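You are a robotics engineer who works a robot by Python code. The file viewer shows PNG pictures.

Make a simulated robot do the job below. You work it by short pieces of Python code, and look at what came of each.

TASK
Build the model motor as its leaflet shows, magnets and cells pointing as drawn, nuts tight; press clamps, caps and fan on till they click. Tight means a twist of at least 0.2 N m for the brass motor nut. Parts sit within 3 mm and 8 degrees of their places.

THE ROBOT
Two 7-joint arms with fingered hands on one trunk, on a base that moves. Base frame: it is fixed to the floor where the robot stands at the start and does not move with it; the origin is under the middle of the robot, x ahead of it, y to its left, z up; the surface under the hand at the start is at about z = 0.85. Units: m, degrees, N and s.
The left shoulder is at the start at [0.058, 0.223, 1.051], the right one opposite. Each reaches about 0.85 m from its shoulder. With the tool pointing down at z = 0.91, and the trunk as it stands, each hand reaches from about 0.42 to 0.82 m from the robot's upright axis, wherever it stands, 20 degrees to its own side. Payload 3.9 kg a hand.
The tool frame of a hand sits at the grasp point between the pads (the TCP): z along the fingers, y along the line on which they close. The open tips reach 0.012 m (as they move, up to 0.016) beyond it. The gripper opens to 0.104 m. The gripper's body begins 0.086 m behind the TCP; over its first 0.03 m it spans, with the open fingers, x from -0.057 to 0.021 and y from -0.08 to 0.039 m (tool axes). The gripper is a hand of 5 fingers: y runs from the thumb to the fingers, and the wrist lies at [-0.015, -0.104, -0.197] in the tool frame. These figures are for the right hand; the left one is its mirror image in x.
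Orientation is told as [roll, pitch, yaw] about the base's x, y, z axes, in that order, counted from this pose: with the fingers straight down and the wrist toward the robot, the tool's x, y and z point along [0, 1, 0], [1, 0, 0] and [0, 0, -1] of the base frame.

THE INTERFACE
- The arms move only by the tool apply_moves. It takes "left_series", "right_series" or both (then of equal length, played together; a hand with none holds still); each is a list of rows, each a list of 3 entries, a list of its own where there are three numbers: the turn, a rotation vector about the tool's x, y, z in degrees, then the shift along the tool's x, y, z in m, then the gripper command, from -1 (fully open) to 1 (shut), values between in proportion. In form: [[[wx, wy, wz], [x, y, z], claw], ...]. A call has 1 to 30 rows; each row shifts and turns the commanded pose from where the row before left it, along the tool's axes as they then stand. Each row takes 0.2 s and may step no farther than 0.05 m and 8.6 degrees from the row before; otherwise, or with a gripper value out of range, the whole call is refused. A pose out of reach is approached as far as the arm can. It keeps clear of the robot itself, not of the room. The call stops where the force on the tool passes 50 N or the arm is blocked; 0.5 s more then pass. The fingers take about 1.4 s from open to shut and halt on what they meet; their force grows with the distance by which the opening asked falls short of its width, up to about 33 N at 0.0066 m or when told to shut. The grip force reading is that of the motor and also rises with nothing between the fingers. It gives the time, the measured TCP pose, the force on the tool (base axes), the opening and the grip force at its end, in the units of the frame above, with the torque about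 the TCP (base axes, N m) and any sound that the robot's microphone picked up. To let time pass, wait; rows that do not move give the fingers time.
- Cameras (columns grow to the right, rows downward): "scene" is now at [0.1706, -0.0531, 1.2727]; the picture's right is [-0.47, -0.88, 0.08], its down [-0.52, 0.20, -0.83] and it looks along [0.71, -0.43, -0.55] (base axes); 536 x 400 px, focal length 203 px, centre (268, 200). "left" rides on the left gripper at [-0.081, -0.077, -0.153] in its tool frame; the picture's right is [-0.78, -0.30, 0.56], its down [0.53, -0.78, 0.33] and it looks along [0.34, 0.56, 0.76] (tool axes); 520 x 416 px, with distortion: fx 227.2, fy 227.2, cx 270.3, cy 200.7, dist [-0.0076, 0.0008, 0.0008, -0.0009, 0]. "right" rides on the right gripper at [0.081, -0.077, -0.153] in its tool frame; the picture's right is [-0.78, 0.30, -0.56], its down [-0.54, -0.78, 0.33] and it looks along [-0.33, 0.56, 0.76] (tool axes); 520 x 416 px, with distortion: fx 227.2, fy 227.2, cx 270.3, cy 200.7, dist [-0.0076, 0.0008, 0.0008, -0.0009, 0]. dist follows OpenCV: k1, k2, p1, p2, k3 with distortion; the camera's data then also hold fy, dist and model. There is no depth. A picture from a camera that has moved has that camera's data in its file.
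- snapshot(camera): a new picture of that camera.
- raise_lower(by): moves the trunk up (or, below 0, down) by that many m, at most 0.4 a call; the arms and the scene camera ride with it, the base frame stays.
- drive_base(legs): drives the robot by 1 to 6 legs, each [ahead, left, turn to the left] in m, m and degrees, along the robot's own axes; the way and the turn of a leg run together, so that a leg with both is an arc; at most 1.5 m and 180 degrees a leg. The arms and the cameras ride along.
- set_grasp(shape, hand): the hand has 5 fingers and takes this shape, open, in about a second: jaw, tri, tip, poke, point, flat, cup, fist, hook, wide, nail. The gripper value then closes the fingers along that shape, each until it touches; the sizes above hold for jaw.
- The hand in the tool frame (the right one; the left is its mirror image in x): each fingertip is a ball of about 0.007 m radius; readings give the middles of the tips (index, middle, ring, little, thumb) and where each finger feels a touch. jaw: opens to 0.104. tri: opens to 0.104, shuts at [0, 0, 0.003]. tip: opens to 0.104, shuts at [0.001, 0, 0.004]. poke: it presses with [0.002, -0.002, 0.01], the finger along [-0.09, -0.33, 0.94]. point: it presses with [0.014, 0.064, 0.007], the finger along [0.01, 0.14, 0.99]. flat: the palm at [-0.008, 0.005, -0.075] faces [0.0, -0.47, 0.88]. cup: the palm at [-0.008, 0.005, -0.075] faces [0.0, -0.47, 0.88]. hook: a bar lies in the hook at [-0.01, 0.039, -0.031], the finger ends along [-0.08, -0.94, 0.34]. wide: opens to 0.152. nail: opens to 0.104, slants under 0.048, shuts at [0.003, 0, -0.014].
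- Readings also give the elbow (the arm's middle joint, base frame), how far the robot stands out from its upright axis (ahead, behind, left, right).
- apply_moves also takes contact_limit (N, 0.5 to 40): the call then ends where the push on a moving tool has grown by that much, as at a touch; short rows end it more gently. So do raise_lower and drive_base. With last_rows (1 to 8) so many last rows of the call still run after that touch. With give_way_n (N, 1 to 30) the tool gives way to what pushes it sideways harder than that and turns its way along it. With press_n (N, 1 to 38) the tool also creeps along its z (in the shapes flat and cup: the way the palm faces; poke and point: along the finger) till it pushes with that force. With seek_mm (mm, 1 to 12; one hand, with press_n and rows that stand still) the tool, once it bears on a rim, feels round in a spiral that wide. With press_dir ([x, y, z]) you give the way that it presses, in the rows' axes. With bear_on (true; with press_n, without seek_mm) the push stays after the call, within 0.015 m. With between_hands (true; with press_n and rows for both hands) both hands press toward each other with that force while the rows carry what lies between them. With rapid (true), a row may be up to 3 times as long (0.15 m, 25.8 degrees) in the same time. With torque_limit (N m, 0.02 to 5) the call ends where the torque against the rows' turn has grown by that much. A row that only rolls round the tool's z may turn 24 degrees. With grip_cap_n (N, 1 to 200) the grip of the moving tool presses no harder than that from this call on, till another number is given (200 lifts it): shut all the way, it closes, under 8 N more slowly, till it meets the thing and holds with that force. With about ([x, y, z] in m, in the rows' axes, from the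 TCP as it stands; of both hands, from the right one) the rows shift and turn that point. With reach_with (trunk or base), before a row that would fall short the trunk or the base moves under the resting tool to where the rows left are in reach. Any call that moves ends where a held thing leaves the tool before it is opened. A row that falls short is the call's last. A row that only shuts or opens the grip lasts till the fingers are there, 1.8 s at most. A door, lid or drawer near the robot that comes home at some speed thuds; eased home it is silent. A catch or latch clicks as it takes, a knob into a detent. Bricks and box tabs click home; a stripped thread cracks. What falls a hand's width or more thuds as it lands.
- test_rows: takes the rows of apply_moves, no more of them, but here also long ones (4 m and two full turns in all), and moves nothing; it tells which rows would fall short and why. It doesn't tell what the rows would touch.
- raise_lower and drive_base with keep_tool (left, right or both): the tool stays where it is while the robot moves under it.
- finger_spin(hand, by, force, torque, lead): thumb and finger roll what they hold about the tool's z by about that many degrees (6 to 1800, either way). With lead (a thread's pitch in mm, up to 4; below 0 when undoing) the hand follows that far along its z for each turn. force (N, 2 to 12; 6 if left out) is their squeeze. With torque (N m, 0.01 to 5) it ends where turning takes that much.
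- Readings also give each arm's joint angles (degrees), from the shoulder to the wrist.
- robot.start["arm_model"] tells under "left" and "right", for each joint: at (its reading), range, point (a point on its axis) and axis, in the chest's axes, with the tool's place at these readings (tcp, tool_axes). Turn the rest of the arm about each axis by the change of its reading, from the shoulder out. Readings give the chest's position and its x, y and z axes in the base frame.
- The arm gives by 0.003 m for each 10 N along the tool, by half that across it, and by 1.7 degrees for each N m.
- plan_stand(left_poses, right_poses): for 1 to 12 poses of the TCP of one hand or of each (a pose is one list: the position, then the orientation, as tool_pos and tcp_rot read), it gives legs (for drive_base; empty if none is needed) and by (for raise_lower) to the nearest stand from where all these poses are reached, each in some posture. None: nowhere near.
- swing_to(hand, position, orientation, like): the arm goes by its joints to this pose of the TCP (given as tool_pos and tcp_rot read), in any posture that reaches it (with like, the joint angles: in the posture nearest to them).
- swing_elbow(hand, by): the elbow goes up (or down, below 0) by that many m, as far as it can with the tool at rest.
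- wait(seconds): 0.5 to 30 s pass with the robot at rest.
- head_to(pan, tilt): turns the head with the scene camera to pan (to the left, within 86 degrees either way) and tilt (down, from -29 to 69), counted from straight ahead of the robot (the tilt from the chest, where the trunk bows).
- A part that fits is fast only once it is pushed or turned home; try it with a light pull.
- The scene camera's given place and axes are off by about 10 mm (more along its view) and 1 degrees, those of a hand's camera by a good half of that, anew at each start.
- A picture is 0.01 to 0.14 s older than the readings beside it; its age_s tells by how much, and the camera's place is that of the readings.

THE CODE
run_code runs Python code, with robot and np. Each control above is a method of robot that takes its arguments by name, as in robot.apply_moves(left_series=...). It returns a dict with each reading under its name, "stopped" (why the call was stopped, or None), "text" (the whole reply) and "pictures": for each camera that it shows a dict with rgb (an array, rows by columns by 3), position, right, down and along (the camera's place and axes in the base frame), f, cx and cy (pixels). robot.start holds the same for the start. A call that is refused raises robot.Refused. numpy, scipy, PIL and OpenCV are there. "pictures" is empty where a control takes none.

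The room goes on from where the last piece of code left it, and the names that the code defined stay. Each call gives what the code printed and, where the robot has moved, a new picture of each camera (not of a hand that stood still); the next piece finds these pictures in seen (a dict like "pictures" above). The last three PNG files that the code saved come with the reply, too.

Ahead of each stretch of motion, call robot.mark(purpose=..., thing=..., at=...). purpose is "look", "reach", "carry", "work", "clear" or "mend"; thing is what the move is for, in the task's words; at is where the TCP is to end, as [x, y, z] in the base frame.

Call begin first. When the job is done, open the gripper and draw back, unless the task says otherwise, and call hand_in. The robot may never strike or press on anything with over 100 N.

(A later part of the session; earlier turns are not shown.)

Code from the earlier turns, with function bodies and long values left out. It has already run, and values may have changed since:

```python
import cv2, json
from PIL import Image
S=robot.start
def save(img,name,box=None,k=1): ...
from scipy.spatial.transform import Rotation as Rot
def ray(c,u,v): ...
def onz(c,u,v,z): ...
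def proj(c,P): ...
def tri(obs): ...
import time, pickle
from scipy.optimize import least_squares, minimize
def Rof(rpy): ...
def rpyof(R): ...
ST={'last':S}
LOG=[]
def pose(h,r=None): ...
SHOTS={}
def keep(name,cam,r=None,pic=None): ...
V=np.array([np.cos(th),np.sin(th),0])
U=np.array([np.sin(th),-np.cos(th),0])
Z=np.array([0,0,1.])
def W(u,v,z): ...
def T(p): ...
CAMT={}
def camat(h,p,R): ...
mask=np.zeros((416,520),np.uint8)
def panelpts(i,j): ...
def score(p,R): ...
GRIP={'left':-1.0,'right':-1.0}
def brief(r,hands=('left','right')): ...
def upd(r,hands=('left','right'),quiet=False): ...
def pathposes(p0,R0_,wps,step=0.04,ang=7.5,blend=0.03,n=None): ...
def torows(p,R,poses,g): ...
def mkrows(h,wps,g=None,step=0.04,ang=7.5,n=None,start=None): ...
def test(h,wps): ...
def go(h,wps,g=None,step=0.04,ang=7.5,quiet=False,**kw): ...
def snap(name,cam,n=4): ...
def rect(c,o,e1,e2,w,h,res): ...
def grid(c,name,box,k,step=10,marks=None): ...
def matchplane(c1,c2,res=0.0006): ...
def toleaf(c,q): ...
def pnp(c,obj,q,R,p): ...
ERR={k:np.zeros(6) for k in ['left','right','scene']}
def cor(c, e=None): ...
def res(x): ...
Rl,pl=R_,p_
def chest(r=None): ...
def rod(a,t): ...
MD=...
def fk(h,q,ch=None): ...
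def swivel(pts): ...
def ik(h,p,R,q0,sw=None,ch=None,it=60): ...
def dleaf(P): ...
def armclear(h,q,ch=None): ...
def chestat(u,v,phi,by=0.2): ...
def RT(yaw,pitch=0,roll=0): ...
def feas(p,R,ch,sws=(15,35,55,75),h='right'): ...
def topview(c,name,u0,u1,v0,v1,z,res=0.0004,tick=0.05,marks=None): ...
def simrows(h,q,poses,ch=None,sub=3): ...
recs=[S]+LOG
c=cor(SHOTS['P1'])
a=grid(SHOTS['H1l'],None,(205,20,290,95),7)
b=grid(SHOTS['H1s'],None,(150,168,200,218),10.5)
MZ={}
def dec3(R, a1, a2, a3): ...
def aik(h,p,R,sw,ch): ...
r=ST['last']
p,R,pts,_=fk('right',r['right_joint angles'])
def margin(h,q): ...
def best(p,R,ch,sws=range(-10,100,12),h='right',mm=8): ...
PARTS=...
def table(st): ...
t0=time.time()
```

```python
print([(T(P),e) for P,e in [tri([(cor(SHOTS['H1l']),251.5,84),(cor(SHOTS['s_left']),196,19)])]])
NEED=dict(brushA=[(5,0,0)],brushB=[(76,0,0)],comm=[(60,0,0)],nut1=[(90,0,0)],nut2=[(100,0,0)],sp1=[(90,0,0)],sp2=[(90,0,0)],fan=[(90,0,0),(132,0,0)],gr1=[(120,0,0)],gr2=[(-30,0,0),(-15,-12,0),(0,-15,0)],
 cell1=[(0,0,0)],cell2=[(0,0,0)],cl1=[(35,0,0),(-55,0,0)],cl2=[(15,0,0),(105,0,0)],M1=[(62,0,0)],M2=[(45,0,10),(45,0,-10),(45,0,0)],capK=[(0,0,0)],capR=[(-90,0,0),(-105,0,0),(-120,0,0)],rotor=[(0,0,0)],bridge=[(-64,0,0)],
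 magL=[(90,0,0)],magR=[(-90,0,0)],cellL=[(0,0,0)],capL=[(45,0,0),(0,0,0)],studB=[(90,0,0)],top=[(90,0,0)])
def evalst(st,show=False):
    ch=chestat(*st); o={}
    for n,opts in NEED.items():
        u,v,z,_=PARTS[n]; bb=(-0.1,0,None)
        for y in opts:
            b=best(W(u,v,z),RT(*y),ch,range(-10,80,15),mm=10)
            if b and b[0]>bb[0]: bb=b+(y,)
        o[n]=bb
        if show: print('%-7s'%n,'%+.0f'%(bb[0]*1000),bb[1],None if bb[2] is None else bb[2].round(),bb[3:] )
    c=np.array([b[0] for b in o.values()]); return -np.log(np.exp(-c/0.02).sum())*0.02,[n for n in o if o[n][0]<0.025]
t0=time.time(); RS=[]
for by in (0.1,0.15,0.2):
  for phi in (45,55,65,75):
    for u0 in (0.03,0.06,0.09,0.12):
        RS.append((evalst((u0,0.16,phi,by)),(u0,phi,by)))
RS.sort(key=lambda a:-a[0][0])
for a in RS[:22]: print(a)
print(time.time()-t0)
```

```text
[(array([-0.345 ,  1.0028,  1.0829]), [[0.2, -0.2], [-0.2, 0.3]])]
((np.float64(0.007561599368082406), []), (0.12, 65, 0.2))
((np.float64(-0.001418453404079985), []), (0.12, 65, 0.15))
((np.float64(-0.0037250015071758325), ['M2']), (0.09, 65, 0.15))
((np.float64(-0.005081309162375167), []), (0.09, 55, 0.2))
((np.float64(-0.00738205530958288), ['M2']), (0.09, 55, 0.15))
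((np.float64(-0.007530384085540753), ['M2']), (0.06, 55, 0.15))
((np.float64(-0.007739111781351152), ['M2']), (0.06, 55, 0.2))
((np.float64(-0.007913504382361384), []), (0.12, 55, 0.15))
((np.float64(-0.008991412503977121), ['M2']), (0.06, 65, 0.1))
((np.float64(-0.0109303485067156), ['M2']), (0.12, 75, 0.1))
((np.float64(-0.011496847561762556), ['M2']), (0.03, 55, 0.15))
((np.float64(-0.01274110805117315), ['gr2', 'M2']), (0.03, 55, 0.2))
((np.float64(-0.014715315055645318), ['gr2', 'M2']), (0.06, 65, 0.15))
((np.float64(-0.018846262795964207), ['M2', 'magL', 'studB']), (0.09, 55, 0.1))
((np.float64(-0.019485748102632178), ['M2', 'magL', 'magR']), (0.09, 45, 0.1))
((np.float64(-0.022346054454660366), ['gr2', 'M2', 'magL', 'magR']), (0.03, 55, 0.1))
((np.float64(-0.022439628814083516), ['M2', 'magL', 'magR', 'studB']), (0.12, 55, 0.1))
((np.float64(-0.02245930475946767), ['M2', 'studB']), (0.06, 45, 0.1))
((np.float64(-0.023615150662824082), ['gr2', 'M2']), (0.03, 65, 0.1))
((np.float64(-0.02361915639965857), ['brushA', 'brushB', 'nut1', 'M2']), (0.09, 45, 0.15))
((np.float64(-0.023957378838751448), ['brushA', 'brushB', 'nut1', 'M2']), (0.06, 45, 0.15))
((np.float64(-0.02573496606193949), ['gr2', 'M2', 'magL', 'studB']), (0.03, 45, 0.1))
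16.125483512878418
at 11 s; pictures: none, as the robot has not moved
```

```python
STAND=(0.11,0.16,63,0.2); CH=chestat(*STAND)
def opts(p,R,ch=None,sws=range(-20,100,15),h='right',mm=5):
    ch=ch or chest()
    for sw in sws:
        qs=[q for q in aik(h,p,R,sw,ch) if margin(h,q)>mm]
        if qs: print('     sw%4d cl %+4.0f'%(sw,1000*armclear(h,qs[0],ch)),'  '.join(str(q.round().astype(int).tolist()) for q in qs))
for n,(u,v,z),y in [('hover',(0.27,0.85,1.15),0),('cell1',(0.239,0.885,0.87),0),('cellL',(-0.235,0.705,0.885),0),('cellR',(-0.09,0.705,0.885),0),('studB',(-0.163,0.825,0.92),90),('studF',(-0.163,0.733,0.92),90),('sp',(0.143,0.777,0.89),90),('magR',(-0.09,0.779,0.89),-90),('M1',(0.332,0.862,0.862),62)]:
    print(n); opts(W(u,v,z),RT(y),CH)
```

```text
hover
     sw -20 cl +183 [156, 22, 101, 108, 76, 26, 104]  [156, 22, 101, 108, -104, -26, -76]
     sw  55 cl +184 [40, 138, -65, 108, -90, 42, -126]  [40, 138, -65, 108, 90, -42, 54]
     sw  70 cl +184 [55, 133, -66, 108, -97, 55, -127]  [55, 133, -66, 108, 83, -55, 53]
     sw  85 cl +175 [71, 129, -69, 108, -104, 67, -130]  [71, 129, -69, 108, 76, -67, 50]
cell1
     sw -20 cl  +79 [118, 52, 138, 92, 148, 26, 42]  [118, 52, 138, 92, -32, -26, -138]
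     sw  -5 cl  +80 [-50, 120, -41, 92, -18, -21, -164]  [130, 60, 139, 92, -18, -21, -164]
     sw  10 cl  +77 [-34, 113, -45, 92, 2, -20, 164]  [146, 67, 135, 92, 2, -20, 164]
     sw  25 cl  +69 [-9, 106, -57, 92, -158, 22, -48]  [-9, 106, -57, 92, 22, -22, 132]
     sw  40 cl  +59 [32, 102, -87, 92, -146, 27, -72]  [32, 102, -87, 92, 34, -27, 108]
     sw  55 cl  +39 [76, 105, -119, 92, -141, 34, -89]  [76, 105, -119, 92, 39, -34, 91]
     sw  70 cl  +13 [104, 111, -134, 92, -140, 41, -104]  [104, 111, -134, 92, 40, -41, 76]
     sw  85 cl  -21 [121, 119, -139, 92, -141, 48, -116]  [121, 119, -139, 92, 39, -48, 64]  [-59, 61, 41, 92, -141, 48, -116]  [-59, 61, 41, 92, 39, -48, 64]
cellL
     sw  55 cl +100 [93, 32, -131, 77, -116, 67, -57]  [93, 32, -131, 77, 64, -67, 123]
     sw  70 cl  +60 [84, 37, -114, 77, -126, 76, -62]  [84, 37, -114, 77, 54, -76, 118]
     sw  85 cl  +18 [73, 39, -95, 77, -136, 83, -69]  [73, 39, -95, 77, 44, -83, 111]
cellR
     sw  55 cl  +48 [101, 53, -141, 106, -131, 70, -45]  [101, 53, -141, 106, 49, -70, 135]
     sw  70 cl  +19 [85, 60, -118, 106, -137, 79, -54]  [85, 60, -118, 106, 43, -79, 126]
     sw  85 cl  -10 [61, 63, -87, 106, -144, 87, -64]  [61, 63, -87, 106, 36, -87, 116]
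studB
     sw  55 cl  +91 [94, 57, -131, 60, -30, 32, 122]  [94, 57, -131, 60, 150, -32, -58]
     sw  70 cl  +64 [82, 61, -107, 60, -52, 37, 132]  [82, 61, -107, 60, 128, -37, -48]
     sw  85 cl  +34 [67, 62, -81, 60, -69, 44, 138]  [67, 62, -81, 60, 111, -44, -42]
studF
     sw  55 cl  +85 [106, 61, -142, 85, -57, 18, 153]  [106, 61, -142, 85, 123, -18, -27]
     sw  70 cl  +69 [88, 67, -115, 85, -77, 28, 163]  [88, 67, -115, 85, 103, -28, -17]
     sw  85 cl  +37 [63, 68, -80, 85, -90, 38, 166]  [63, 68, -80, 85, 90, -38, -14]
sp
     sw -20 cl  +71 [-59, 130, -44, 92, 79, 57, 23]  [-59, 130, -44, 92, -101, -57, -157]  [121, 50, 136, 92, 79, 57, 23]  [121, 50, 136, 92, -101, -57, -157]
     sw  -5 cl  +71 [-47, 123, -43, 92, 66, 46, 28]  [-47, 123, -43, 92, -114, -46, -152]  [133, 57, 137, 92, 66, 46, 28]  [133, 57, 137, 92, -114, -46, -152]
     sw  10 cl  +71 [-32, 115, -46, 92, 49, 37, 37]  [-32, 115, -46, 92, -131, -37, -143]  [148, 65, 134, 92, 49, 37, 37]  [148, 65, 134, 92, -131, -37, -143]
     sw  25 cl  +71 [-10, 108, -55, 92, 26, 30, 53]  [-10, 108, -55, 92, -154, -30, -127]
     sw  40 cl  +71 [24, 104, -77, 92, -4, 28, 75]
     sw  55 cl  +56 [67, 104, -108, 92, -33, 32, 97]  [67, 104, -108, 92, 147, -32, -83]
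     sw  70 cl  +30 [99, 109, -128, 92, -54, 39, 111]  [99, 109, -128, 92, 126, -39, -69]
     sw  85 cl   -3 [119, 116, -135, 92, -70, 49, 118]  [119, 116, -135, 92, 110, -49, -62]
magR
     sw  55 cl  +64 [86, 37, -126, 47, -78, 95, -19]  [86, 37, -126, 47, 102, -95, 161]
     sw  70 cl  +41 [79, 39, -108, 47, -91, 101, -19]  [79, 39, -108, 47, 89, -101, 161]
     sw  85 cl  +14 [72, 40, -89, 47, -105, 107, -20]  [72, 40, -89, 47, 75, -107, 160]
M1
     sw -20 cl  +85 [-56, 103, -52, 64, 74, 58, 45]  [-56, 103, -52, 64, -106, -58, -135]  [124, 77, 128, 64, 74, 58, 45]  [124, 77, 128, 64, -106, -58, -135]
     sw  -5 cl  +81 [-22, 100, -73, 64, 59, 51, 49]  [-22, 100, -73, 64, -121, -51, -131]  [158, 80, 107, 64, 59, 51, 49]  [158, 80, 107, 64, -121, -51, -131]
     sw  10 cl  +73 [25, 100, -106, 64, 41, 44, 56]  [25, 100, -106, 64, -139, -44, -124]
     sw  25 cl  +60 [60, 103, -127, 64, 21, 40, 66]  [60, 103, -127, 64, -159, -40, -114]
     sw  40 cl  +42 [81, 108, -135, 64, -1, 39, 79]
     sw  55 cl  +21 [96, 114, -136, 64, -23, 41, 92]  [96, 114, -136, 64, 157, -41, -88]
     sw  70 cl   -2 [108, 119, -134, 64, -43, 45, 102]  [108, 119, -134, 64, 137, -45, -78]
     sw  85 cl  -25 [119, 124, -130, 64, -61, 52, 108]  [119, 124, -130, 64, 119, -52, -72]  [-61, 56, 50, 64, -61, 52, 108]  [-61, 56, 50, 64, 119, -52, -72]
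at 11 s; pictures: none, as the robot has not moved
```

```python
r=ST['last']; p,R=pose('right'); q=np.array(r['right_joint angles'])
opts(p,R,CH,range(40,200,20))
def simdrive(q):
  for f in np.linspace(0,1,21)[1:]:
    ch=chestat(0.0013*0+0.11*f,0.16*f+0.0035*(1-f),20.5+42.5*f,0.2); q,e=ik('right',p,R,q,None,ch,30)
    if round(f*20)%4==0: print('  ',round(f,2),q.round(),'sw %.0f cl %.0f'%(swivel(fk('right',q,ch)[2]),1000*armclear('right',q,ch)),round(e,4))
  return q
qe=simdrive(q)
opts(p,R,chest(),range(40,160,20))
for sw in (100,80):
    q2=[x for x in aik('right',p,R,sw,chest()) if x[5]<0][0]; print(sw,q2.round(),T(fk('right',q2)[2][3])); simdrive(q2)
```

```text
0.2 [ 59.  70. -10.  63.  51. -93.   1.] sw 139 cl 127 0.0
   0.4 [   9.   73.   43.   81.   51. -102.    6.] sw 142 cl 126 0.0002
   0.6 [  -6.   64.   73.   94.   42. -115.    2.] sw 158 cl 85 0.0022
   0.8 [ -40.   56.  103.  104.   55. -115.   10.] sw 149 cl 84 0.0002
   1.0 [ -55.   42.  118.  112.   63. -115.   14.] sw 145 cl 81 0.0002
     sw  40 cl +127 [-52, 132, 14, 35, -32, 56, 167]  [-52, 132, 14, 35, 148, -56, -13]
     sw  60 cl +127 [-55, 127, 36, 35, 126, -60, -8]
     sw  80 cl +127 [117, 57, -119, 35, 106, -65, -5]
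     sw 100 cl +127 [107, 58, -91, 35, 86, -71, -4]
     sw 120 cl +127 [96, 57, -63, 35, 68, -78, -6]
     sw 140 cl +127 [89, 53, -38, 35, 49, -83, -9]
100 [107.  58. -91.  35.  86. -71.  -4.] [0.3935 0.3533 1.312 ]
   0.2 [113.  81. -93.  63.  78. -77.   9.] sw 106 cl 127 0.0
   0.4 [118.  99. -88.  81.  71. -86.  15.] sw 116 cl 127 0.0
   0.6 [120. 114. -81.  94.  67. -96.  16.] sw 126 cl 127 0.0
   0.8 [ 120.  128.  -71.  104.   66. -104.   16.] sw 134 cl 127 0.0
   1.0 [ 120.  140.  -62.  112.   67. -111.   16.] sw 140 cl 100 0.0
80 [-63. 123.  61.  35. 106. -65.  -5.] [0.3914 0.3483 1.3374]
   0.2 [-42. 100.  55.  63.  85. -72.  10.] sw 97 cl 127 0.0
   0.4 [-28.  80.  65.  81.  64. -92.  12.] sw 125 cl 127 0.0
   0.6 [ -27.   66.   83.   94.   53. -108.    9.] sw 145 cl 117 0.0
   0.8 [ -40.   56.  103.  104.   55. -115.   10.] sw 149 cl 84 0.0002
   1.0 [ -55.   42.  118.  112.   63. -115.   14.] sw 145 cl 81 0.0002
at 11 s; pictures: none, as the robot has not moved
```

```python
WALL=1.005
HANDPTS=np.array([[0.006,0.066,0.003],[-0.03,0.067,0.0],[-0.05,0.064,-0.019],[0,-0.068,0.003],[0,0,0.012],[0.024,0.06,-0.05],[-0.058,0.06,-0.05],[0.1,-0.077,-0.153],[0.085,-0.09,-0.17]])
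def checkswing(h,q0,q1,ch=None,n=15,show=True):
    out=[]
    for f in np.linspace(0,1,n):
        q=np.array(q0)*(1-f)+np.array(q1)*f; p,R,pts,_=fk(h,q,ch); hp=(HANDPTS*[1 if h=='right' else -1,1,1])@R.T+p
        cl=min(armclear(h,q,ch),dleaf(hp).min()); wl=min(WALL-(hp@V).max(),WALL-pts[5]@V-0.058,WALL-pts[3]@V-0.06)
        out.append((*T(p),cl,wl,np.degrees(np.arccos(-R[2,2])),swivel(pts)))
    out=np.array(out)
    if show: print('   u      v      z    leaf   wall   tilt  swivel\n',out.round(3))
    return out
pH=W(0.27,0.89,1.16); RH=RT(0)
opts(pH,RH,CH,range(20,80,10))
qH=[x for x in aik('right',pH,RH,45,CH) if x[5]<0][0]; print(qH)
o=checkswing('right',ST['last']['right_joint angles'],qH)
for f in np.linspace(0,1,9):
    ch=chestat(0.11*f,0.16*f,20.5+42.5*f,0.2); p,R,pts,_=fk('right',qH,ch); print(T(p),round(armclear('right',qH,ch),3),dleaf(HANDPTS@R.T+p).min().round(3),T(pts[3]))
c=cor(SHOTS['H1s']); c0=cor(SHOTS['s_scene']); c1=cor(SHOTS['H1'])
print('shelf corner',[ (T(P),e) for P,e in [tri([(c,415.5,175),(c0,457,113),(c1,377,156)])]])
print('chair top',[ (T(P),e) for P,e in [tri([(c,453,237.5),(c0,487,191)])]])
```

```text
sw  30 cl +222 [15, 142, -64, 98, -60, 24, -144]  [15, 142, -64, 98, 120, -24, 36]
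     sw  40 cl +222 [23, 139, -62, 98, -72, 32, -137]  [23, 139, -62, 98, 108, -32, 43]
     sw  50 cl +222 [32, 135, -62, 98, -81, 39, -134]  [32, 135, -62, 98, 99, -39, 46]
     sw  60 cl +222 [41, 132, -61, 98, -88, 47, -133]  [41, 132, -61, 98, 92, -47, 47]
     sw  70 cl +212 [51, 128, -62, 98, -94, 55, -133]  [51, 128, -62, 98, 86, -55, 47]
[ 27.3477 136.9543 -61.9386  98.0433 103.3218 -35.3227  44.8347]
code26:9: RuntimeWarning: invalid value encountered in arccos
  out.append((*T(p),cl,wl,np.degrees(np.arccos(-R[2,2])),swivel(pts)))
   u      v      z    leaf   wall   tilt  swivel
 [[  0.416   0.734   1.183   0.081   0.204   3.852 152.171]
 [  0.459   0.726   1.175   0.068   0.213   1.355 145.66 ]
 [  0.498   0.714   1.17    0.056   0.225   2.132 138.745]
 [  0.53    0.699   1.167   0.048   0.241   4.362 131.497]
 [  0.557   0.681   1.166   0.051   0.258   6.302 123.979]
 [  0.578   0.662   1.164   0.067   0.278   7.763 116.25 ]
 [  0.595   0.642   1.163   0.085   0.299   8.658 108.362]
 [  0.606   0.62    1.161   0.099   0.321   8.948 100.365]
 [  0.614   0.597   1.159   0.11    0.345   8.639  92.302]
 [  0.619   0.572   1.157   0.123   0.37    7.784  84.217]
 [  0.621   0.546   1.154   0.137   0.397   6.481  76.151]
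 [  0.621   0.519   1.152   0.148   0.424   4.866  68.14 ]
 [  0.619   0.491   1.151   0.162   0.452   3.098  60.225]
 [  0.616   0.463   1.152   0.178   0.48    1.328  52.44 ]
 [  0.612   0.435   1.155   0.197   0.509     nan  44.822]]
[0.6111 0.43   1.16  ] 0.225 0.201 [0.4593 0.0762 1.4678]
[0.5824 0.5048 1.16  ] 0.158 0.13 [0.464  0.1384 1.4678]
[0.5489 0.5753 1.16  ] 0.105 0.073 [0.4648 0.1996 1.4678]
[0.5108 0.6413 1.16  ] 0.079 0.038 [0.4619 0.2594 1.4678]
[0.4687 0.7023 1.16  ] 0.087 0.046 [0.4554 0.3175 1.4678]
[0.4231 0.7579 1.16  ] 0.116 0.078 [0.4455 0.3735 1.4678]
[0.3744 0.8079 1.16  ] 0.152 0.122 [0.4323 0.4272 1.4678]
[0.3232 0.852  1.16  ] 0.189 0.163 [0.4161 0.4783 1.4678]
[0.27   0.8899 1.16  ] 0.222 0.2 [0.3971 0.5264 1.4678]
shelf corner [(array([0.9003, 0.9407, 1.1989]), [[-0.8, 0.6], [-0.1, -0.3], [1.5, 0.1]])]
chair top [(array([1.0463, 0.764 , 0.9318]), [[0.5, 0.4], [-0.6, -0.5]])]
at 11 s; pictures: none, as the robot has not moved
```

```python
d=cor(SHOTS['s_right'])
print([T(onz(d,x/3,y/3+60,0.0)).round(3) for x,y in [(70,290),(300,520),(510,750),(560,790)]])
def swing(h,p,R,q,quiet=False):
    r=robot.swing_to(hand=h,position=np.array(p).tolist(),orientation=rpyof(R).tolist(),like=[float(x) for x in q]); upd(r,(h,),quiet)
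    qq=r[h+'_joint angles']; print('  joints',qq,'asked',np.round(q).tolist(),'sw %.0f clear %.0f'%(swivel(fk(h,qq)[2]),1000*armclear(h,qq))); return r
qH=[x for x in aik('right',W(0.27,0.89,1.175),RH,45,CH) if x[5]<0][0]
p,R,_,_=fk('right',qH)
robot.mark(purpose='reach',thing='cell',at=p.tolist())
r=swing('right',p,R,qH)
```

```text
[array([-0.504,  0.465,  0.   ]), array([-0.037,  0.482,  0.   ]), array([0.462, 0.478, 0.   ]), array([0.572, 0.491, 0.   ])]
t 15.5 stopped: None
  right uvz [0.6122 0.4354 1.1707] xyz [ 0.1947 -0.7256  1.1707] rpy [-0.2, 0.4, -63.1] F [0.2, -0.4, -0.6] Tq [0.0, -0.03, -0.01] gap 0.1036 gf 0.1
  joints [28.2, 137.4, -60.0, 97.7, 103.6, -38.2, 44.5] asked [27.0, 138.0, -61.0, 97.0, 106.0, -37.0, 42.0] sw 47 clear 227
at 16 s; pictures: scene, right
```

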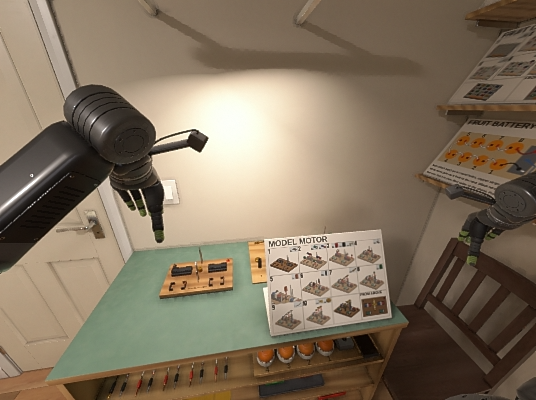

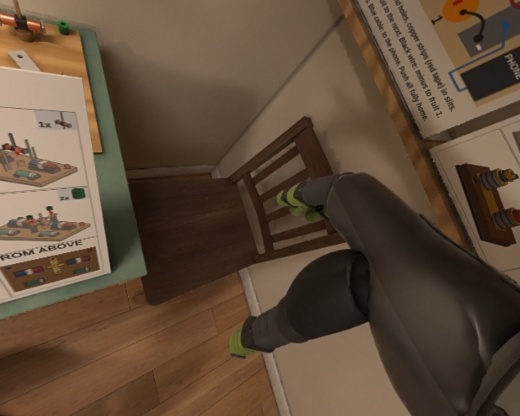

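```python
c=snap('C1','right')
x0,y0,h0=ST['last']['robot x, y, heading']; tgt=W(0.11,0.16,0)[:2]; thd=np.radians(42.6-h0)
d=Rot.from_euler('z',-h0,degrees=True).as_matrix()[:2,:2]@(tgt-[x0,y0])
Vm=np.array([[np.sin(thd),-(1-np.cos(thd))],[1-np.cos(thd),np.sin(thd)]])/thd; al=np.linalg.solve(Vm,d); print(al)
robot.mark(purpose='reach',thing='cell',at=W(0.27,0.89,1.17).tolist())
r=upd(robot.drive_base(legs=[[float(al[0]),float(al[1]),float(np.degrees(thd))]]))
b=r['robot x, y, heading']; print(b,T([b[0],b[1],0]),r['chest position'],r['right_joint angles'])
if not r['stopped']:
    r=upd(robot.head_to(pan=-52,tilt=42),quiet=True)
c=snap('P2','right'); c=snap('P2l','left'); c=snap('P2s','scene')
```

```text
[ 0.0436 -0.1917]
t 18.6 stopped: None
  left uvz [-0.3107  0.4031  1.2899] xyz [0.4861 0.1507 1.2899] rpy [0.2, 0.1, 42.3] F [-0.5, -0.3, 0.4] Tq [0.01, 0.0, 0.01] gap 0.1036 gf 0.0
  right uvz [0.2709 0.8887 1.1717] xyz [ 0.7385 -0.5637  1.1717] rpy [-0.2, 0.3, -20.9] F [-0.2, 0.0, -0.1] Tq [0.0, -0.02, -0.04] gap 0.1036 gf 0.1
[0.1114, -0.1618, 42.2] [0.1128 0.1608 0.    ] [0.087, -0.1817, 1.2614] [28.2, 137.5, -60.0, 97.8, 103.6, -38.2, 44.5]
at 20 s; pictures: scene, right, left
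```

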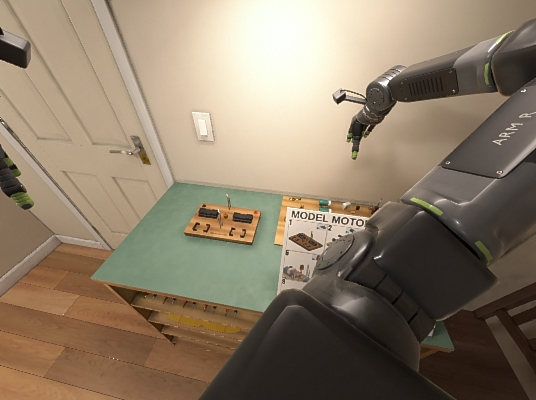

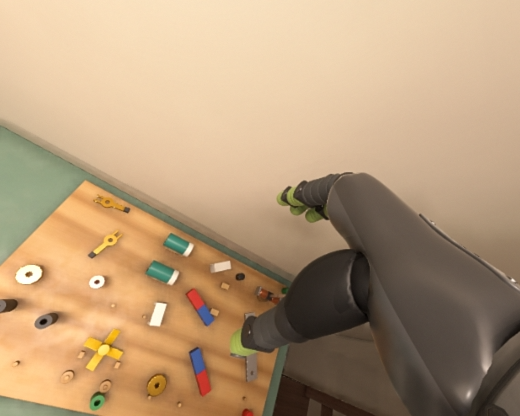

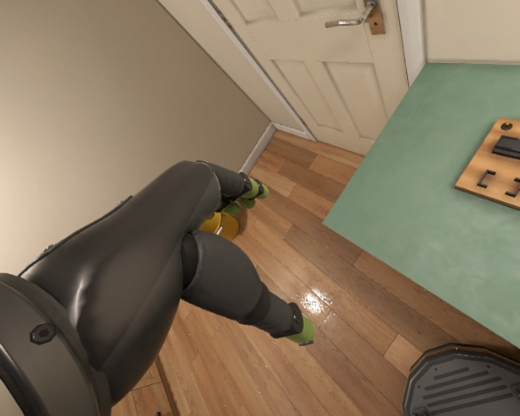

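```python
maskL=np.zeros((416,520),np.uint8)
cv2.fillPoly(maskL,[np.array([[270,190],[200,158],[130,190],[0,270],[0,416],[150,416],[185,305],[275,340],[318,347],[315,315],[265,280],[240,240],[245,210]])],1)
box=np.array([W(u,v,z) for u in (-0.30,-0.025) for v in (0.67,0.845) for z in (0.865,)]+[W(-0.163,0.733,1.0),W(-0.163,0.825,1.0),W(-0.163,0.779,0.92)])
def lookpose(h,cam,R): return np.array(cam)-R@CAMT[h]['t']
for y in [(40,0,0),(30,-10,0),(40,-15,0),(40,-15,-10),(50,-20,-10),(30,0,0)]:
    R=RT(*y); p=lookpose('left',W(-0.275,0.505,1.05),R); c=camat('left',p,R); c['cam']='left'; q=proj(cor(c),box)
    qs,e=simrows('left',np.array(ST['last']['left_joint angles']),pathposes(*pose('left'),[(p,R)]))
    hp=np.array([T(a) for a in (HANDPTS*[-1,1,1])@R.T+p])
    print(y,T(p),q.round().astype(int).tolist(),qs[-1].round(),round(e,4),'maxv %.3f minz %.3f'%(hp[:,1].max(),hp[:,2].min()))
```

```text
(40, 0, 0) [-0.3865  0.5119  0.897 ] [[434, 87], [454, -60], [2831824, -545530], [10968, -6049], [3527127, -3568312], [29451, -37943], [999, -410]] [ 64.  -4. -72.  48.  39. -54.  33.] 0.0001 maxv 0.573 minz 0.885
(30, -10, 0) [-0.3963  0.5532  0.9127] [[421, 140], [412, 29], [129789, -31120], [1320, -450], [1315, -943], [777, -512], [688, -146]] [ 65.  -6. -71.  42.  43. -39.  20.] 0.0001 maxv 0.613 minz 0.898
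(40, -15, 0) [-0.4103  0.5402  0.9221] [[481, 149], [491, 21], [-107277, 11156], [54376, -23522], [81348, -65625], [2690, -2269], [1052, -266]] [ 63.  -2. -74.  52.  26. -42.  45.] 0.0001 maxv 0.594 minz 0.902
(40, -15, -10) [-0.391   0.5604  0.9108] [[432, 183], [445, 75], [127223, -205], [1355, -152], [1347, -522], [872, -318], [743, -27]] [ 61.  -3. -71.  47.  34. -34.  39.] 0.0001 maxv 0.614 minz 0.890
(50, -20, -10) [-0.4078  0.547   0.9215] [[493, 202], [527, 81], [-47335, -5377], [77163, -14544], [73474, -35844], [2776, -1398], [1146, -78]] [ 60.  -0. -73.  55.  14. -39.  63.] 0.0001 maxv 0.592 minz 0.895
(30, 0, 0) [-0.3836  0.5312  0.897 ] [[394, 101], [387, -23], [8532, -2475], [1268, -561], [2490, -2730], [1008, -1090], [673, -231]] [ 65.  -8. -69.  39.  48. -49.  15.] 0.0001 maxv 0.595 minz 0.885
at 20 s; pictures: none, as the robot has not moved
```

```python
def spheres(h,q,ch=None):
    p,R,pts,ax=fk(h,q,ch); sx=1 if h=='right' else -1; t=np.linspace(0,1,6)[:,None]
    P=[*(pts[1]+(pts[3]-pts[1])*t[3:]),*(pts[3]+(pts[5]-pts[3])*t)]; r=[0.06]*3+[0.05]*5+[0.058]
    for x,y,z,rr in [(-0.015,-0.06,-0.14,0.045),(-0.015,-0.02,-0.09,0.048),(0,0.04,-0.05,0.025),(-0.04,0.04,-0.05,0.025),(0,0.058,0,0.015),(-0.035,0.058,-0.005,0.018),(0,-0.055,-0.01,0.016),(0.085,-0.08,-0.16,0.024),(0.04,-0.08,-0.155,0.015)]:
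        P.append(p+R@np.array([x*sx,y,z])); r.append(rr)
    return np.array(P),np.array(r)
RP=[]
for (u,v,z),y in [((-0.235,0.705,0.885),0),((-0.235,0.705,0.95),0),((-0.235,0.779,0.89),0),((-0.235,0.779,0.89),90),((-0.277,0.824,0.88),30),((-0.163,0.733,0.9),90),((-0.09,0.779,0.89),-90),((-0.09,0.705,0.885),0),((-0.163,0.779,0.93),0)]:
    for sw in (55,75):
        qs=aik('right',W(u,v,z),RT(y),sw,chest())
        if qs: RP.append(spheres('right',qs[0]))
RPp=np.vstack([a[0] for a in RP]); RPr=np.concatenate([a[1] for a in RP])
rng=np.random.default_rng(1); C=[]
for k in range(40000):
    y=(rng.uniform(-45,30),rng.uniform(-45,10),rng.uniform(-30,30)); R=RT(*y); cam=W(rng.uniform(-0.42,-0.1),rng.uniform(0.36,0.62),rng.uniform(0.98,1.15))
    p=lookpose('left',cam,R); c=camat('left',p,R)
    if ((box-cam)@c['along']).min()<0.1: continue
    q=proj(c,box)
    if q.min()<12 or q[:,0].max()>508 or q[:,1].max()>404 or maskL[q[:,1].astype(int),q[:,0].astype(int)].any(): continue
    hp=(HANDPTS*[-1,1,1])@R.T+p
    if hp[:,2].min()<0.885: continue
    ql=None
    for sw in (-140,-120,-160):
        qs=[x for x in aik('left',p,R,sw,chest()) if margin('left',x)>8 and x[5]<0 and x[3]>25]
        if qs: ql=qs[0]; break
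    if ql is None: continue
    P,r_=spheres('left',ql); cl=(np.linalg.norm(P[:,None]-RPp[None],axis=2)-r_[:,None]-RPr[None]).min()
    if cl<0.02: continue
    m=box[-1]; d=(m-cam)/np.linalg.norm(m-cam); lat=np.cross(d,Z); lat/=np.linalg.norm(lat)
    res=np.linalg.norm(proj(c,m+0.001*lat)-proj(c,m))
    C.append((res,T(cam),np.round(y),T(p),cl,ql.round()))
C.sort(key=lambda a:-a[0]); print(len(C))
for a in C[:8]: print(a)
```

```text
182
(np.float64(0.7603809674031679), array([-0.2362,  0.4401,  1.0587]), array([  4., -18., -11.]), array([-0.2948,  0.5601,  0.9243]), np.float64(0.027437004939922294), array([ 53.,  -4., -52.,  52.,  70., -45., -28.]))
(np.float64(0.7476117813165449), array([-0.2044,  0.4052,  1.047 ]), array([  0., -21.,   3.]), array([-0.2927,  0.5297,  0.9348]), np.float64(0.03996095396696805), array([ 46.,   3., -53.,  73.,  51., -44., -18.]))
(np.float64(0.7470486244205263), array([-0.1992,  0.423 ,  1.0228]), array([ -4., -25.,   4.]), array([-0.2809,  0.5616,  0.9228]), np.float64(0.025476673573576594), array([ 47.,  -1., -55.,  65.,  60., -36., -30.]))
(np.float64(0.7292780564958958), array([-0.2396,  0.4322,  1.0629]), array([ -5., -13.,  -6.]), array([-0.2948,  0.5475,  0.923 ]), np.float64(0.03501418987340811), array([ 55.,  -5., -52.,  50.,  69., -53., -35.]))
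(np.float64(0.7273569538526266), array([-0.1801,  0.4187,  1.0281]), array([  2., -26.,  -0.]), array([-0.2643,  0.5527,  0.924 ]), np.float64(0.02490312832597353), array([ 44.,   2., -56.,  71.,  52., -35., -17.]))
(np.float64(0.7257072175344536), array([-0.2243,  0.4185,  1.0601]), array([  2., -17.,  -7.]), array([-0.2901,  0.5374,  0.928 ]), np.float64(0.040576751670571), array([ 50.,   0., -52.,  63.,  63., -47., -22.]))
(np.float64(0.7210168530938913), array([-0.175 ,  0.3986,  1.0542]), array([  5., -19.,   0.]), array([-0.2675,  0.5138,  0.9355]), np.float64(0.03635668980269085), array([ 43.,   6., -55.,  82.,  41., -47.,  -4.]))
(np.float64(0.7186195125171232), array([-0.1832,  0.3832,  1.0119]), array([  2., -30.,   4.]), array([-0.2804,  0.5198,  0.9237]), np.float64(0.04888504315242089), array([ 39.,   8., -55.,  80.,  46., -31., -15.]))
at 20 s; pictures: none, as the robot has not moved
```

```python
def gof(gap): return float(np.clip(1-2*gap/0.104,-1,1))
def simpath(h,wps,show=True):
    q=np.array(ST['last'][h+'_joint angles']); p,R,_,_=fk(h,q); ps=pathposes(p,R,wps); qs,e=simrows(h,q,ps)
    if show:
        for qq,(pp,RR) in list(zip(qs,ps))[::-1][::max(1,len(ps)//5)][::-1]: print('  ',T(pp),qq.round(),'sw %.0f clear %.0f'%(swivel(fk(h,qq)[2]),1000*armclear(h,qq)))
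        print('   err',round(e,4),'min clear %.0f'%(1000*min(armclear(h,qq) for qq in qs)),'min margin %.0f'%min(margin(h,qq) for qq in qs))
    return qs
pM=W(-0.29,0.54,0.93); RM=RT(2,-18,-6)
_=simpath('left',[(pM,RM)]); _=simpath('right',[(W(0.239,0.885,0.97),RT(0)),(W(0.239,0.885,0.87),RT(0))])
robot.mark(purpose='reach',thing='cell',at=W(0.239,0.885,0.97).tolist())
r=upd(robot.set_grasp(shape='tri',hand='right'),('right',)); print(r['right_fingertips'])
t=test('left',[(pM,RM)])
```

```text
[-0.3078  0.4204  1.2407] [  88.    6.  -55.   90.   49. -107.   58.] sw -118 clear 422
   [-0.3039  0.4464  1.1732] [ 79.   9. -58.  94.  46. -93.  51.] sw -120 clear 381
   [-0.3001  0.4724  1.1056] [ 70.  10. -61.  93.  44. -77.  41.] sw -121 clear 352
   [-0.2962  0.4984  1.0381] [ 64.  11. -64.  87.  47. -60.  27.] sw -122 clear 337
   [-0.2923  0.5244  0.9705] [ 59.   8. -67.  75.  58. -44.   5.] sw -122 clear 328
   [-0.29  0.54  0.93] [ 57.   4. -67.  64.  71. -38. -17.] sw -124 clear 326
   err 0.0002 min clear 326 min margin 3
   [0.2635 0.887  1.122 ] [ 24. 135. -63. 101.  96. -30.  54.] sw 41 clear 197
   [0.2523 0.8861 1.0524] [ 18. 128. -66. 102.  76. -24.  75.] sw 36 clear 149
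   [0.2411 0.8852 0.9827] [ 22. 118. -70. 101.  56. -27.  91.] sw 40 clear 110
   [0.239  0.885  0.9123] [ 26. 108. -78.  96.  41. -28. 102.] sw 41 clear 76
   [0.239 0.885 0.87 ] [ 28. 102. -83.  92.  33. -27. 109.] sw 40 clear 59
   err 0.0001 min clear 59 min margin 11
t 20.8 stopped: None
  right uvz [0.2711 0.889  1.1714] xyz [ 0.7387 -0.564   1.1714] rpy [-0.2, 0.3, -20.9] F [-0.1, 0.2, 1.2] Tq [-0.01, -0.04, 0.01] gap 0.1023 gf 0.1
[[0.0076, 0.0581, 0.0027], [-0.009, 0.0593, 0.0039], [-0.0252, -0.0071, -0.0531], [-0.0364, -0.0089, -0.0558], [0.0003, -0.0595, 0.0017]]
every row is in reach
left fingertips at the last pose, as now bent (base frame): [[0.658, 0.061, 0.945], [0.665, 0.076, 0.943], [0.671, 0.093, 0.946], [0.668, 0.111, 0.961], [0.554, 0.102, 0.91]]
at 21 s; pictures: scene
```

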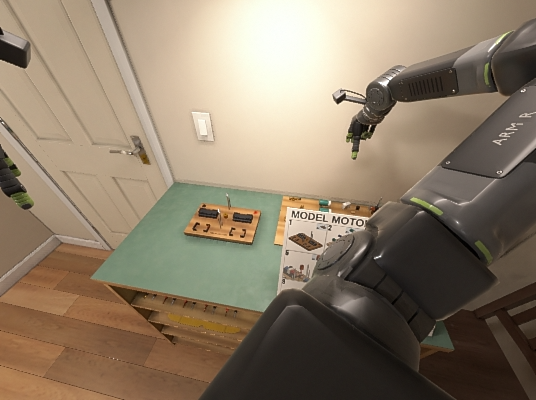

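```python
def go2(wl,wr,gl=None,gr=None,step=0.04,ang=7.5,**kw):
    n=max(len(mkrows('left',wl,gl,step,ang)),len(mkrows('right',wr,gr,step,ang)))
    a=mkrows('left',wl,gl,step,ang,n); b=mkrows('right',wr,gr,step,ang,n)
    if gl is not None: GRIP['left']=gl
    if gr is not None: GRIP['right']=gr
    return upd(robot.apply_moves(left_series=a,right_series=b,**kw))
def jinfo(h='right'):
    qq=ST['last'][h+'_joint angles']; print('  joints',qq,'sw %.0f clear %.0f'%(swivel(fk(h,qq)[2]),1000*armclear(h,qq)),'tips',ST['last'][h+'_fingertips'],'trunk',ST['last']['trunk travel left (down, up)'])
robot.mark(purpose='reach',thing='cell',at=W(0.239,0.885,0.99).tolist())
r=go2([(pM,RM)],[(W(0.239,0.885,0.99),RT(0))],gr=gof(0.044)); jinfo(); jinfo('left')
c=snap('P3','right'); c=snap('M1','left'); c=snap('P3s','scene')
```

```text
t 24.7 stopped: None
  left uvz [-0.2908  0.5401  0.9304] xyz [0.6076 0.0843 0.9304] rpy [-6.0, -18.0, -18.1] F [0.0, -0.4, -0.5] Tq [0.0, 0.0, -0.02] gap 0.1038 gf 0.1
  right uvz [0.2389 0.8855 0.988 ] xyz [ 0.7467 -0.5326  0.988 ] rpy [-0.1, 0.0, -20.4] F [-0.1, -0.1, 0.0] Tq [-0.02, 0.04, 0.01] gap 0.045 gf 0.1
   > left joints allow a turn about the tool's z of: [40.0, 0.0]
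   > right joints allow a turn about the tool's z of: [150.0, -130.0]
  joints [23.0, 118.7, -70.0, 101.9, 57.0, -27.9, 89.8] sw 41 clear 112 tips [[0.0081, 0.029, 0.0038], [-0.0089, 0.0291, 0.003], [-0.025, -0.0066, -0.0542], [-0.0365, -0.009, -0.0616], [0.0006, -0.0298, 0.0034]] trunk [-0.376, 0.016]
  joints [62.2, 6.7, -76.8, 64.6, 77.6, -32.4, -13.2] sw -113 clear 328 tips [[-0.0064, 0.0587, 0.0026], [0.0117, 0.059, 0.0044], [0.0283, 0.0602, 0.0], [0.0433, 0.0567, -0.0187], [0.0006, -0.0583, 0.0018]] trunk [-0.376, 0.016]
at 25 s; pictures: scene, right, left
```

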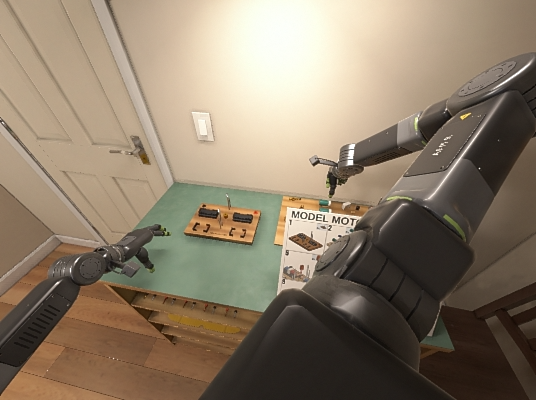

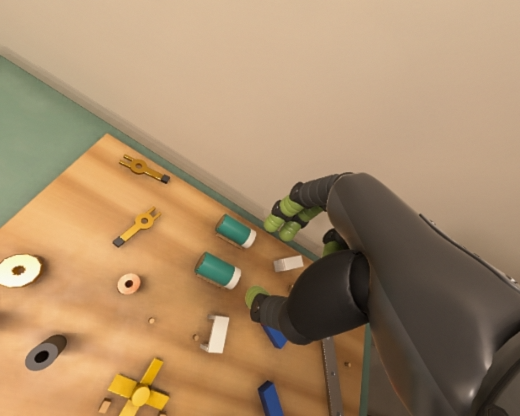

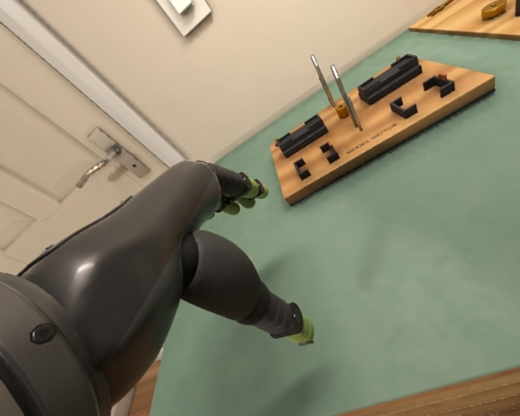

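```python
def gray(c): return cv2.cvtColor(np.asarray(c['rgb'],np.float32),cv2.COLOR_RGB2GRAY)
def rectg(c,o,e1,e2,w,h,res,msk=None):
    xs=np.arange(0,w,res);ys=np.arange(0,h,res);X,Y=np.meshgrid(xs,ys)
    P=o+X.reshape(-1,1)*e1+Y.reshape(-1,1)*e2
    q=proj(c,P).astype(np.float32).reshape(len(ys),len(xs),2); front=((P-c['position'])@c['along']>0.02).reshape(len(ys),len(xs))
    g=cv2.remap(gray(c),q[...,0],q[...,1],cv2.INTER_CUBIC)
    m=np.ones((416,520),np.uint8) if msk is None else (1-cv2.dilate(msk,np.ones((7,7),np.uint8)))
    ok=cv2.remap(m,q[...,0],q[...,1],cv2.INTER_NEAREST)*front
    return g,ok
def lk(a,b,pts,win=31):
    n=lambda g:np.clip(128+600*(np.log(cv2.GaussianBlur(g,(0,0),1.5)+10)-np.log(cv2.GaussianBlur(g,(0,0),10)+10))*0.4,0,255).astype(np.uint8)
    A,B=n(a),n(b); p=pts.astype(np.float32).reshape(-1,1,2)
    q,st,er=cv2.calcOpticalFlowPyrLK(A,B,p,None,winSize=(win,win),maxLevel=2); p2,st2,_=cv2.calcOpticalFlowPyrLK(B,A,q,None,winSize=(win,win),maxLevel=2)
    return q.reshape(-1,2),(st.ravel()>0)&(np.linalg.norm((p2-p).reshape(-1,2),axis=1)<0.3)&(er.ravel()<16)
res_=0.0005; LN=['L1','L2','L3','H1','s_right','C1']
RG={n:rectg(cor(SHOTS[n]),pl,Rl[:,0],Rl[:,1],0.42,0.297,res_,mask) for n in LN}
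TR=[]  # tracks: dict name->pixel
for ref,(xa,xb) in [('L1',(0.005,0.12)),('L2',(0.12,0.22)),('L3',(0.22,0.41))]:
    g,ok=RG[ref]; m=cv2.erode(ok.astype(np.uint8),np.ones((35,35),np.uint8)); m[:,:int(xa/res_)]=0; m[:,int(xb/res_):]=0; m[:20]=0; m[-25:]=0
    pts=cv2.goodFeaturesToTrack(cv2.GaussianBlur(g,(0,0),2),45,0.02,22,mask=m,blockSize=15).reshape(-1,2)
    back=lambda n,q:proj(cor(SHOTS[n]),pl+q[0]*res_*Rl[:,0]+q[1]*res_*Rl[:,1])[0]
    tr=[{ref:back(ref,p)} for p in pts]
    for n in LN:
        if n==ref: continue
        q,good=lk(g,RG[n][0],pts); ok2=cv2.erode(RG[n][1].astype(np.uint8),np.ones((35,35),np.uint8))
        for i in np.where(good)[0]:
            x,y=int(q[i,0]),int(q[i,1])
            if 0<=x<ok2.shape[1] and 0<=y<ok2.shape[0] and ok2[y,x]: tr[i][n]=back(n,q[i])
    TR+=[t for t in tr if len(t)>=2]
print(len(TR),{n:sum(n in t for t in TR) for n in LN})
def fromtcp(c):
    d=dict(c); m=CAMT[c['cam']]; d['position']=c['p']+c['R']@m['t']; d['right'],d['down'],d['along']=(c['R']@m['M'].T).T; return d
def BA(tracks,names,src=lambda c:c,sp=0.0005,sr=0.1,spx=0.25,extra=None,verbose=True,cams=('right',)):
    base={n:src(SHOTS[n]) for n in names}; idx={n:i for i,n in enumerate(names)}
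    X0=np.array([tri([(cor(base[n]),*q) for n,q in t.items() if n in idx])[0] for t in tracks])
    ob={n:(np.array([i for i,t in enumerate(tracks) if n in t],int),np.array([t[n] for t in tracks if n in t]).reshape(-1,2)) for n in names}
    nc=6*len(cams)
    def camof(x,n):
        k=cams.index(base[n]['cam']); c=cor(base[n],x[6*k:6*k+6]); d=x[nc+6*idx[n]:nc+6*idx[n]+6]
        Rd=Rot.from_rotvec(d[:3]).as_matrix(); c['position']=c['position']+d[3:]
        for k in ('right','down','along'): c[k]=Rd@c[k]
        return c
    def f(x):
        X=x[nc+6*len(names):].reshape(-1,3); o=[]
        for n in names:
            i,q=ob[n]
            if len(i): r=(proj(camof(x,n),X[i])-q).ravel()/spx; o.append(np.sign(r)*np.sqrt(2*(np.sqrt(1+r*r)-1)))
        D=x[nc:nc+6*len(names)].reshape(-1,6); o+=[D[:,:3].ravel()/np.radians(sr),D[:,3:].ravel()/sp]
        for k in range(len(cams)): o+=[x[6*k:6*k+3]/np.radians(0.7),x[6*k+3:6*k+6]/0.008]
        if extra: o.append(extra(x,X))
        return np.concatenate(o)
    x0=np.r_[np.concatenate([ERR[k] for k in cams]),np.zeros(6*len(names)),X0.ravel()]
    s=least_squares(f,x0,x_scale=0.001,max_nfev=25); x=s.x
    sd=np.sqrt(np.diag(np.linalg.inv(s.jac.T@s.jac)))
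    if verbose:
        for k,cn in enumerate(cams): print(cn,'rot',np.degrees(x[6*k:6*k+3]).round(2),'+-',np.degrees(sd[6*k:6*k+3]).round(2),'shift mm',(1e3*x[6*k+3:6*k+6]).round(1),'+-',(1e3*sd[6*k+3:6*k+6]).round(1),'cost',round(s.cost,1))
        X=x[nc+6*len(names):].reshape(-1,3)
        for n in names:
            d=x[nc+6*idx[n]:nc+6*idx[n]+6]; i,q=ob[n]
            print('  %-8s'%n,np.degrees(d[:3]).round(2),(1e3*T(d[3:])).round(1),len(i),'rms px',np.sqrt(np.mean((proj(camof(x,n),X[i])-q)**2)).round(2) if len(i) else '')
    return x,x[nc+6*len(names):].reshape(-1,3),{n:camof(x,n) for n in names}
t0=time.time(); x1,X1,_=BA(TR,LN); x2,X2,_=BA(TR,LN,fromtcp); print(time.time()-t0)
```

```text
134 {'L1': 75, 'L2': 70, 'L3': 50, 'H1': 70, 's_right': 76, 'C1': 12}
right rot [-0.16 -0.75 -0.7 ] +- [0.15 0.12 0.13] shift mm [  1.  -10.7   6.2] +- [1.4 1.4 1.6] cost 16.4
  L1       [-0.01 -0.03 -0.03] [ 0.7  0.4 -0.5] 75 rms px 0.03
  L2       [0.08 0.04 0.02] [-0.6 -0.3  0.3] 70 rms px 0.03
  L3       [0.06 0.01 0.02] [-0.1  0.  -0.1] 50 rms px 0.03
  H1       [ 0.03 -0.04  0.03] [-0.3 -0.3  0.2] 70 rms px 0.04
  s_right  [-0.07 -0.05  0.06] [0.1 0.1 0.1] 76 rms px 0.06
  C1       [-0.06  0.05 -0.02] [ 0.3 -0.   0. ] 12 rms px 0.03
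right rot [-0.12 -0.68 -0.66] +- [0.15 0.12 0.13] shift mm [  3.3 -11.8   5.7] +- [1.4 1.4 1.6] cost 11.6
  L1       [0.01 0.02 0.02] [-0.2  0.1 -0.3] 75 rms px 0.02
  L2       [ 0.02 -0.01 -0.03] [0.1 0.  0.1] 70 rms px 0.03
  L3       [ 0.03 -0.04  0.03] [-0.1 -0.   0.4] 50 rms px 0.03
  H1       [ 0.01  0.05 -0.  ] [ 0.1 -0.2 -0. ] 70 rms px 0.03
  s_right  [-0.02 -0.03  0.04] [ 0.1  0.1 -0. ] 76 rms px 0.06
  C1       [-0.02  0.01 -0.01] [ 0.1 -0.  -0.1] 12 rms px 0.03
9.415772914886475
at 25 s; pictures: none, as the robot has not moved
```

```python
_cor=cor
def cor(c,e=None):
    if c['cam']!='scene' and 'p' in c: c=fromtcp(c)
    return _cor(c,e)
ERR['right']=x2[:6].copy()
def patchtrack(P,names,ref,half=0.008,res=0.00025,iters=2,cams=None):
    P=np.array(P,float); cm=lambda n:(cams[n] if cams and n in cams else cor(SHOTS[n])); t=None
    for it in range(iters):
        o=P-U*half*1.8+V*half*1.8; G={n:rectg(cm(n),o,U,-V,half*3.6,half*3.6,res) for n in names}
        k=int(round(0.8*half/res)); m=int(round(2*half/res)); tp=G[ref][0][k:k+m+1,k:k+m+1]; t={ref:proj(cm(ref),P)[0]}
        for n in names:
            if n==ref or G[n][1].min()==0: continue
            cc=cv2.matchTemplate(G[n][0],tp,cv2.TM_CCOEFF_NORMED); _,mx,_,(x,y)=cv2.minMaxLoc(cc)
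            if mx<0.8 or not(0<x<cc.shape[1]-1 and 0<y<cc.shape[0]-1): continue
            dx=0.5*(cc[y,x-1]-cc[y,x+1])/(cc[y,x-1]-2*cc[y,x]+cc[y,x+1]); dy=0.5*(cc[y-1,x]-cc[y+1,x])/(cc[y-1,x]-2*cc[y,x]+cc[y+1,x])
            t[n]=proj(cm(n),P+U*(x+dx-k)*res-V*(y+dy-k)*res)[0]
        if len(t)<2: return None,None,None
        P,e=tri([(cm(n),*q) for n,q in t.items()])
    return t,P,e
a=topview(SHOTS['P2'],None,0.04,0.54,0.68,0.99,0.858,0.0005); b=topview(SHOTS['P1'],None,0.04,0.54,0.68,0.99,0.858,0.0005)
Image.fromarray(np.vstack([a,b])).save('a.png')
_=topview(SHOTS['P3'],'b.png',0.04,0.40,0.72,0.99,0.858,0.0003)
```

```text
at 25 s; pictures: a.png, b.png
```

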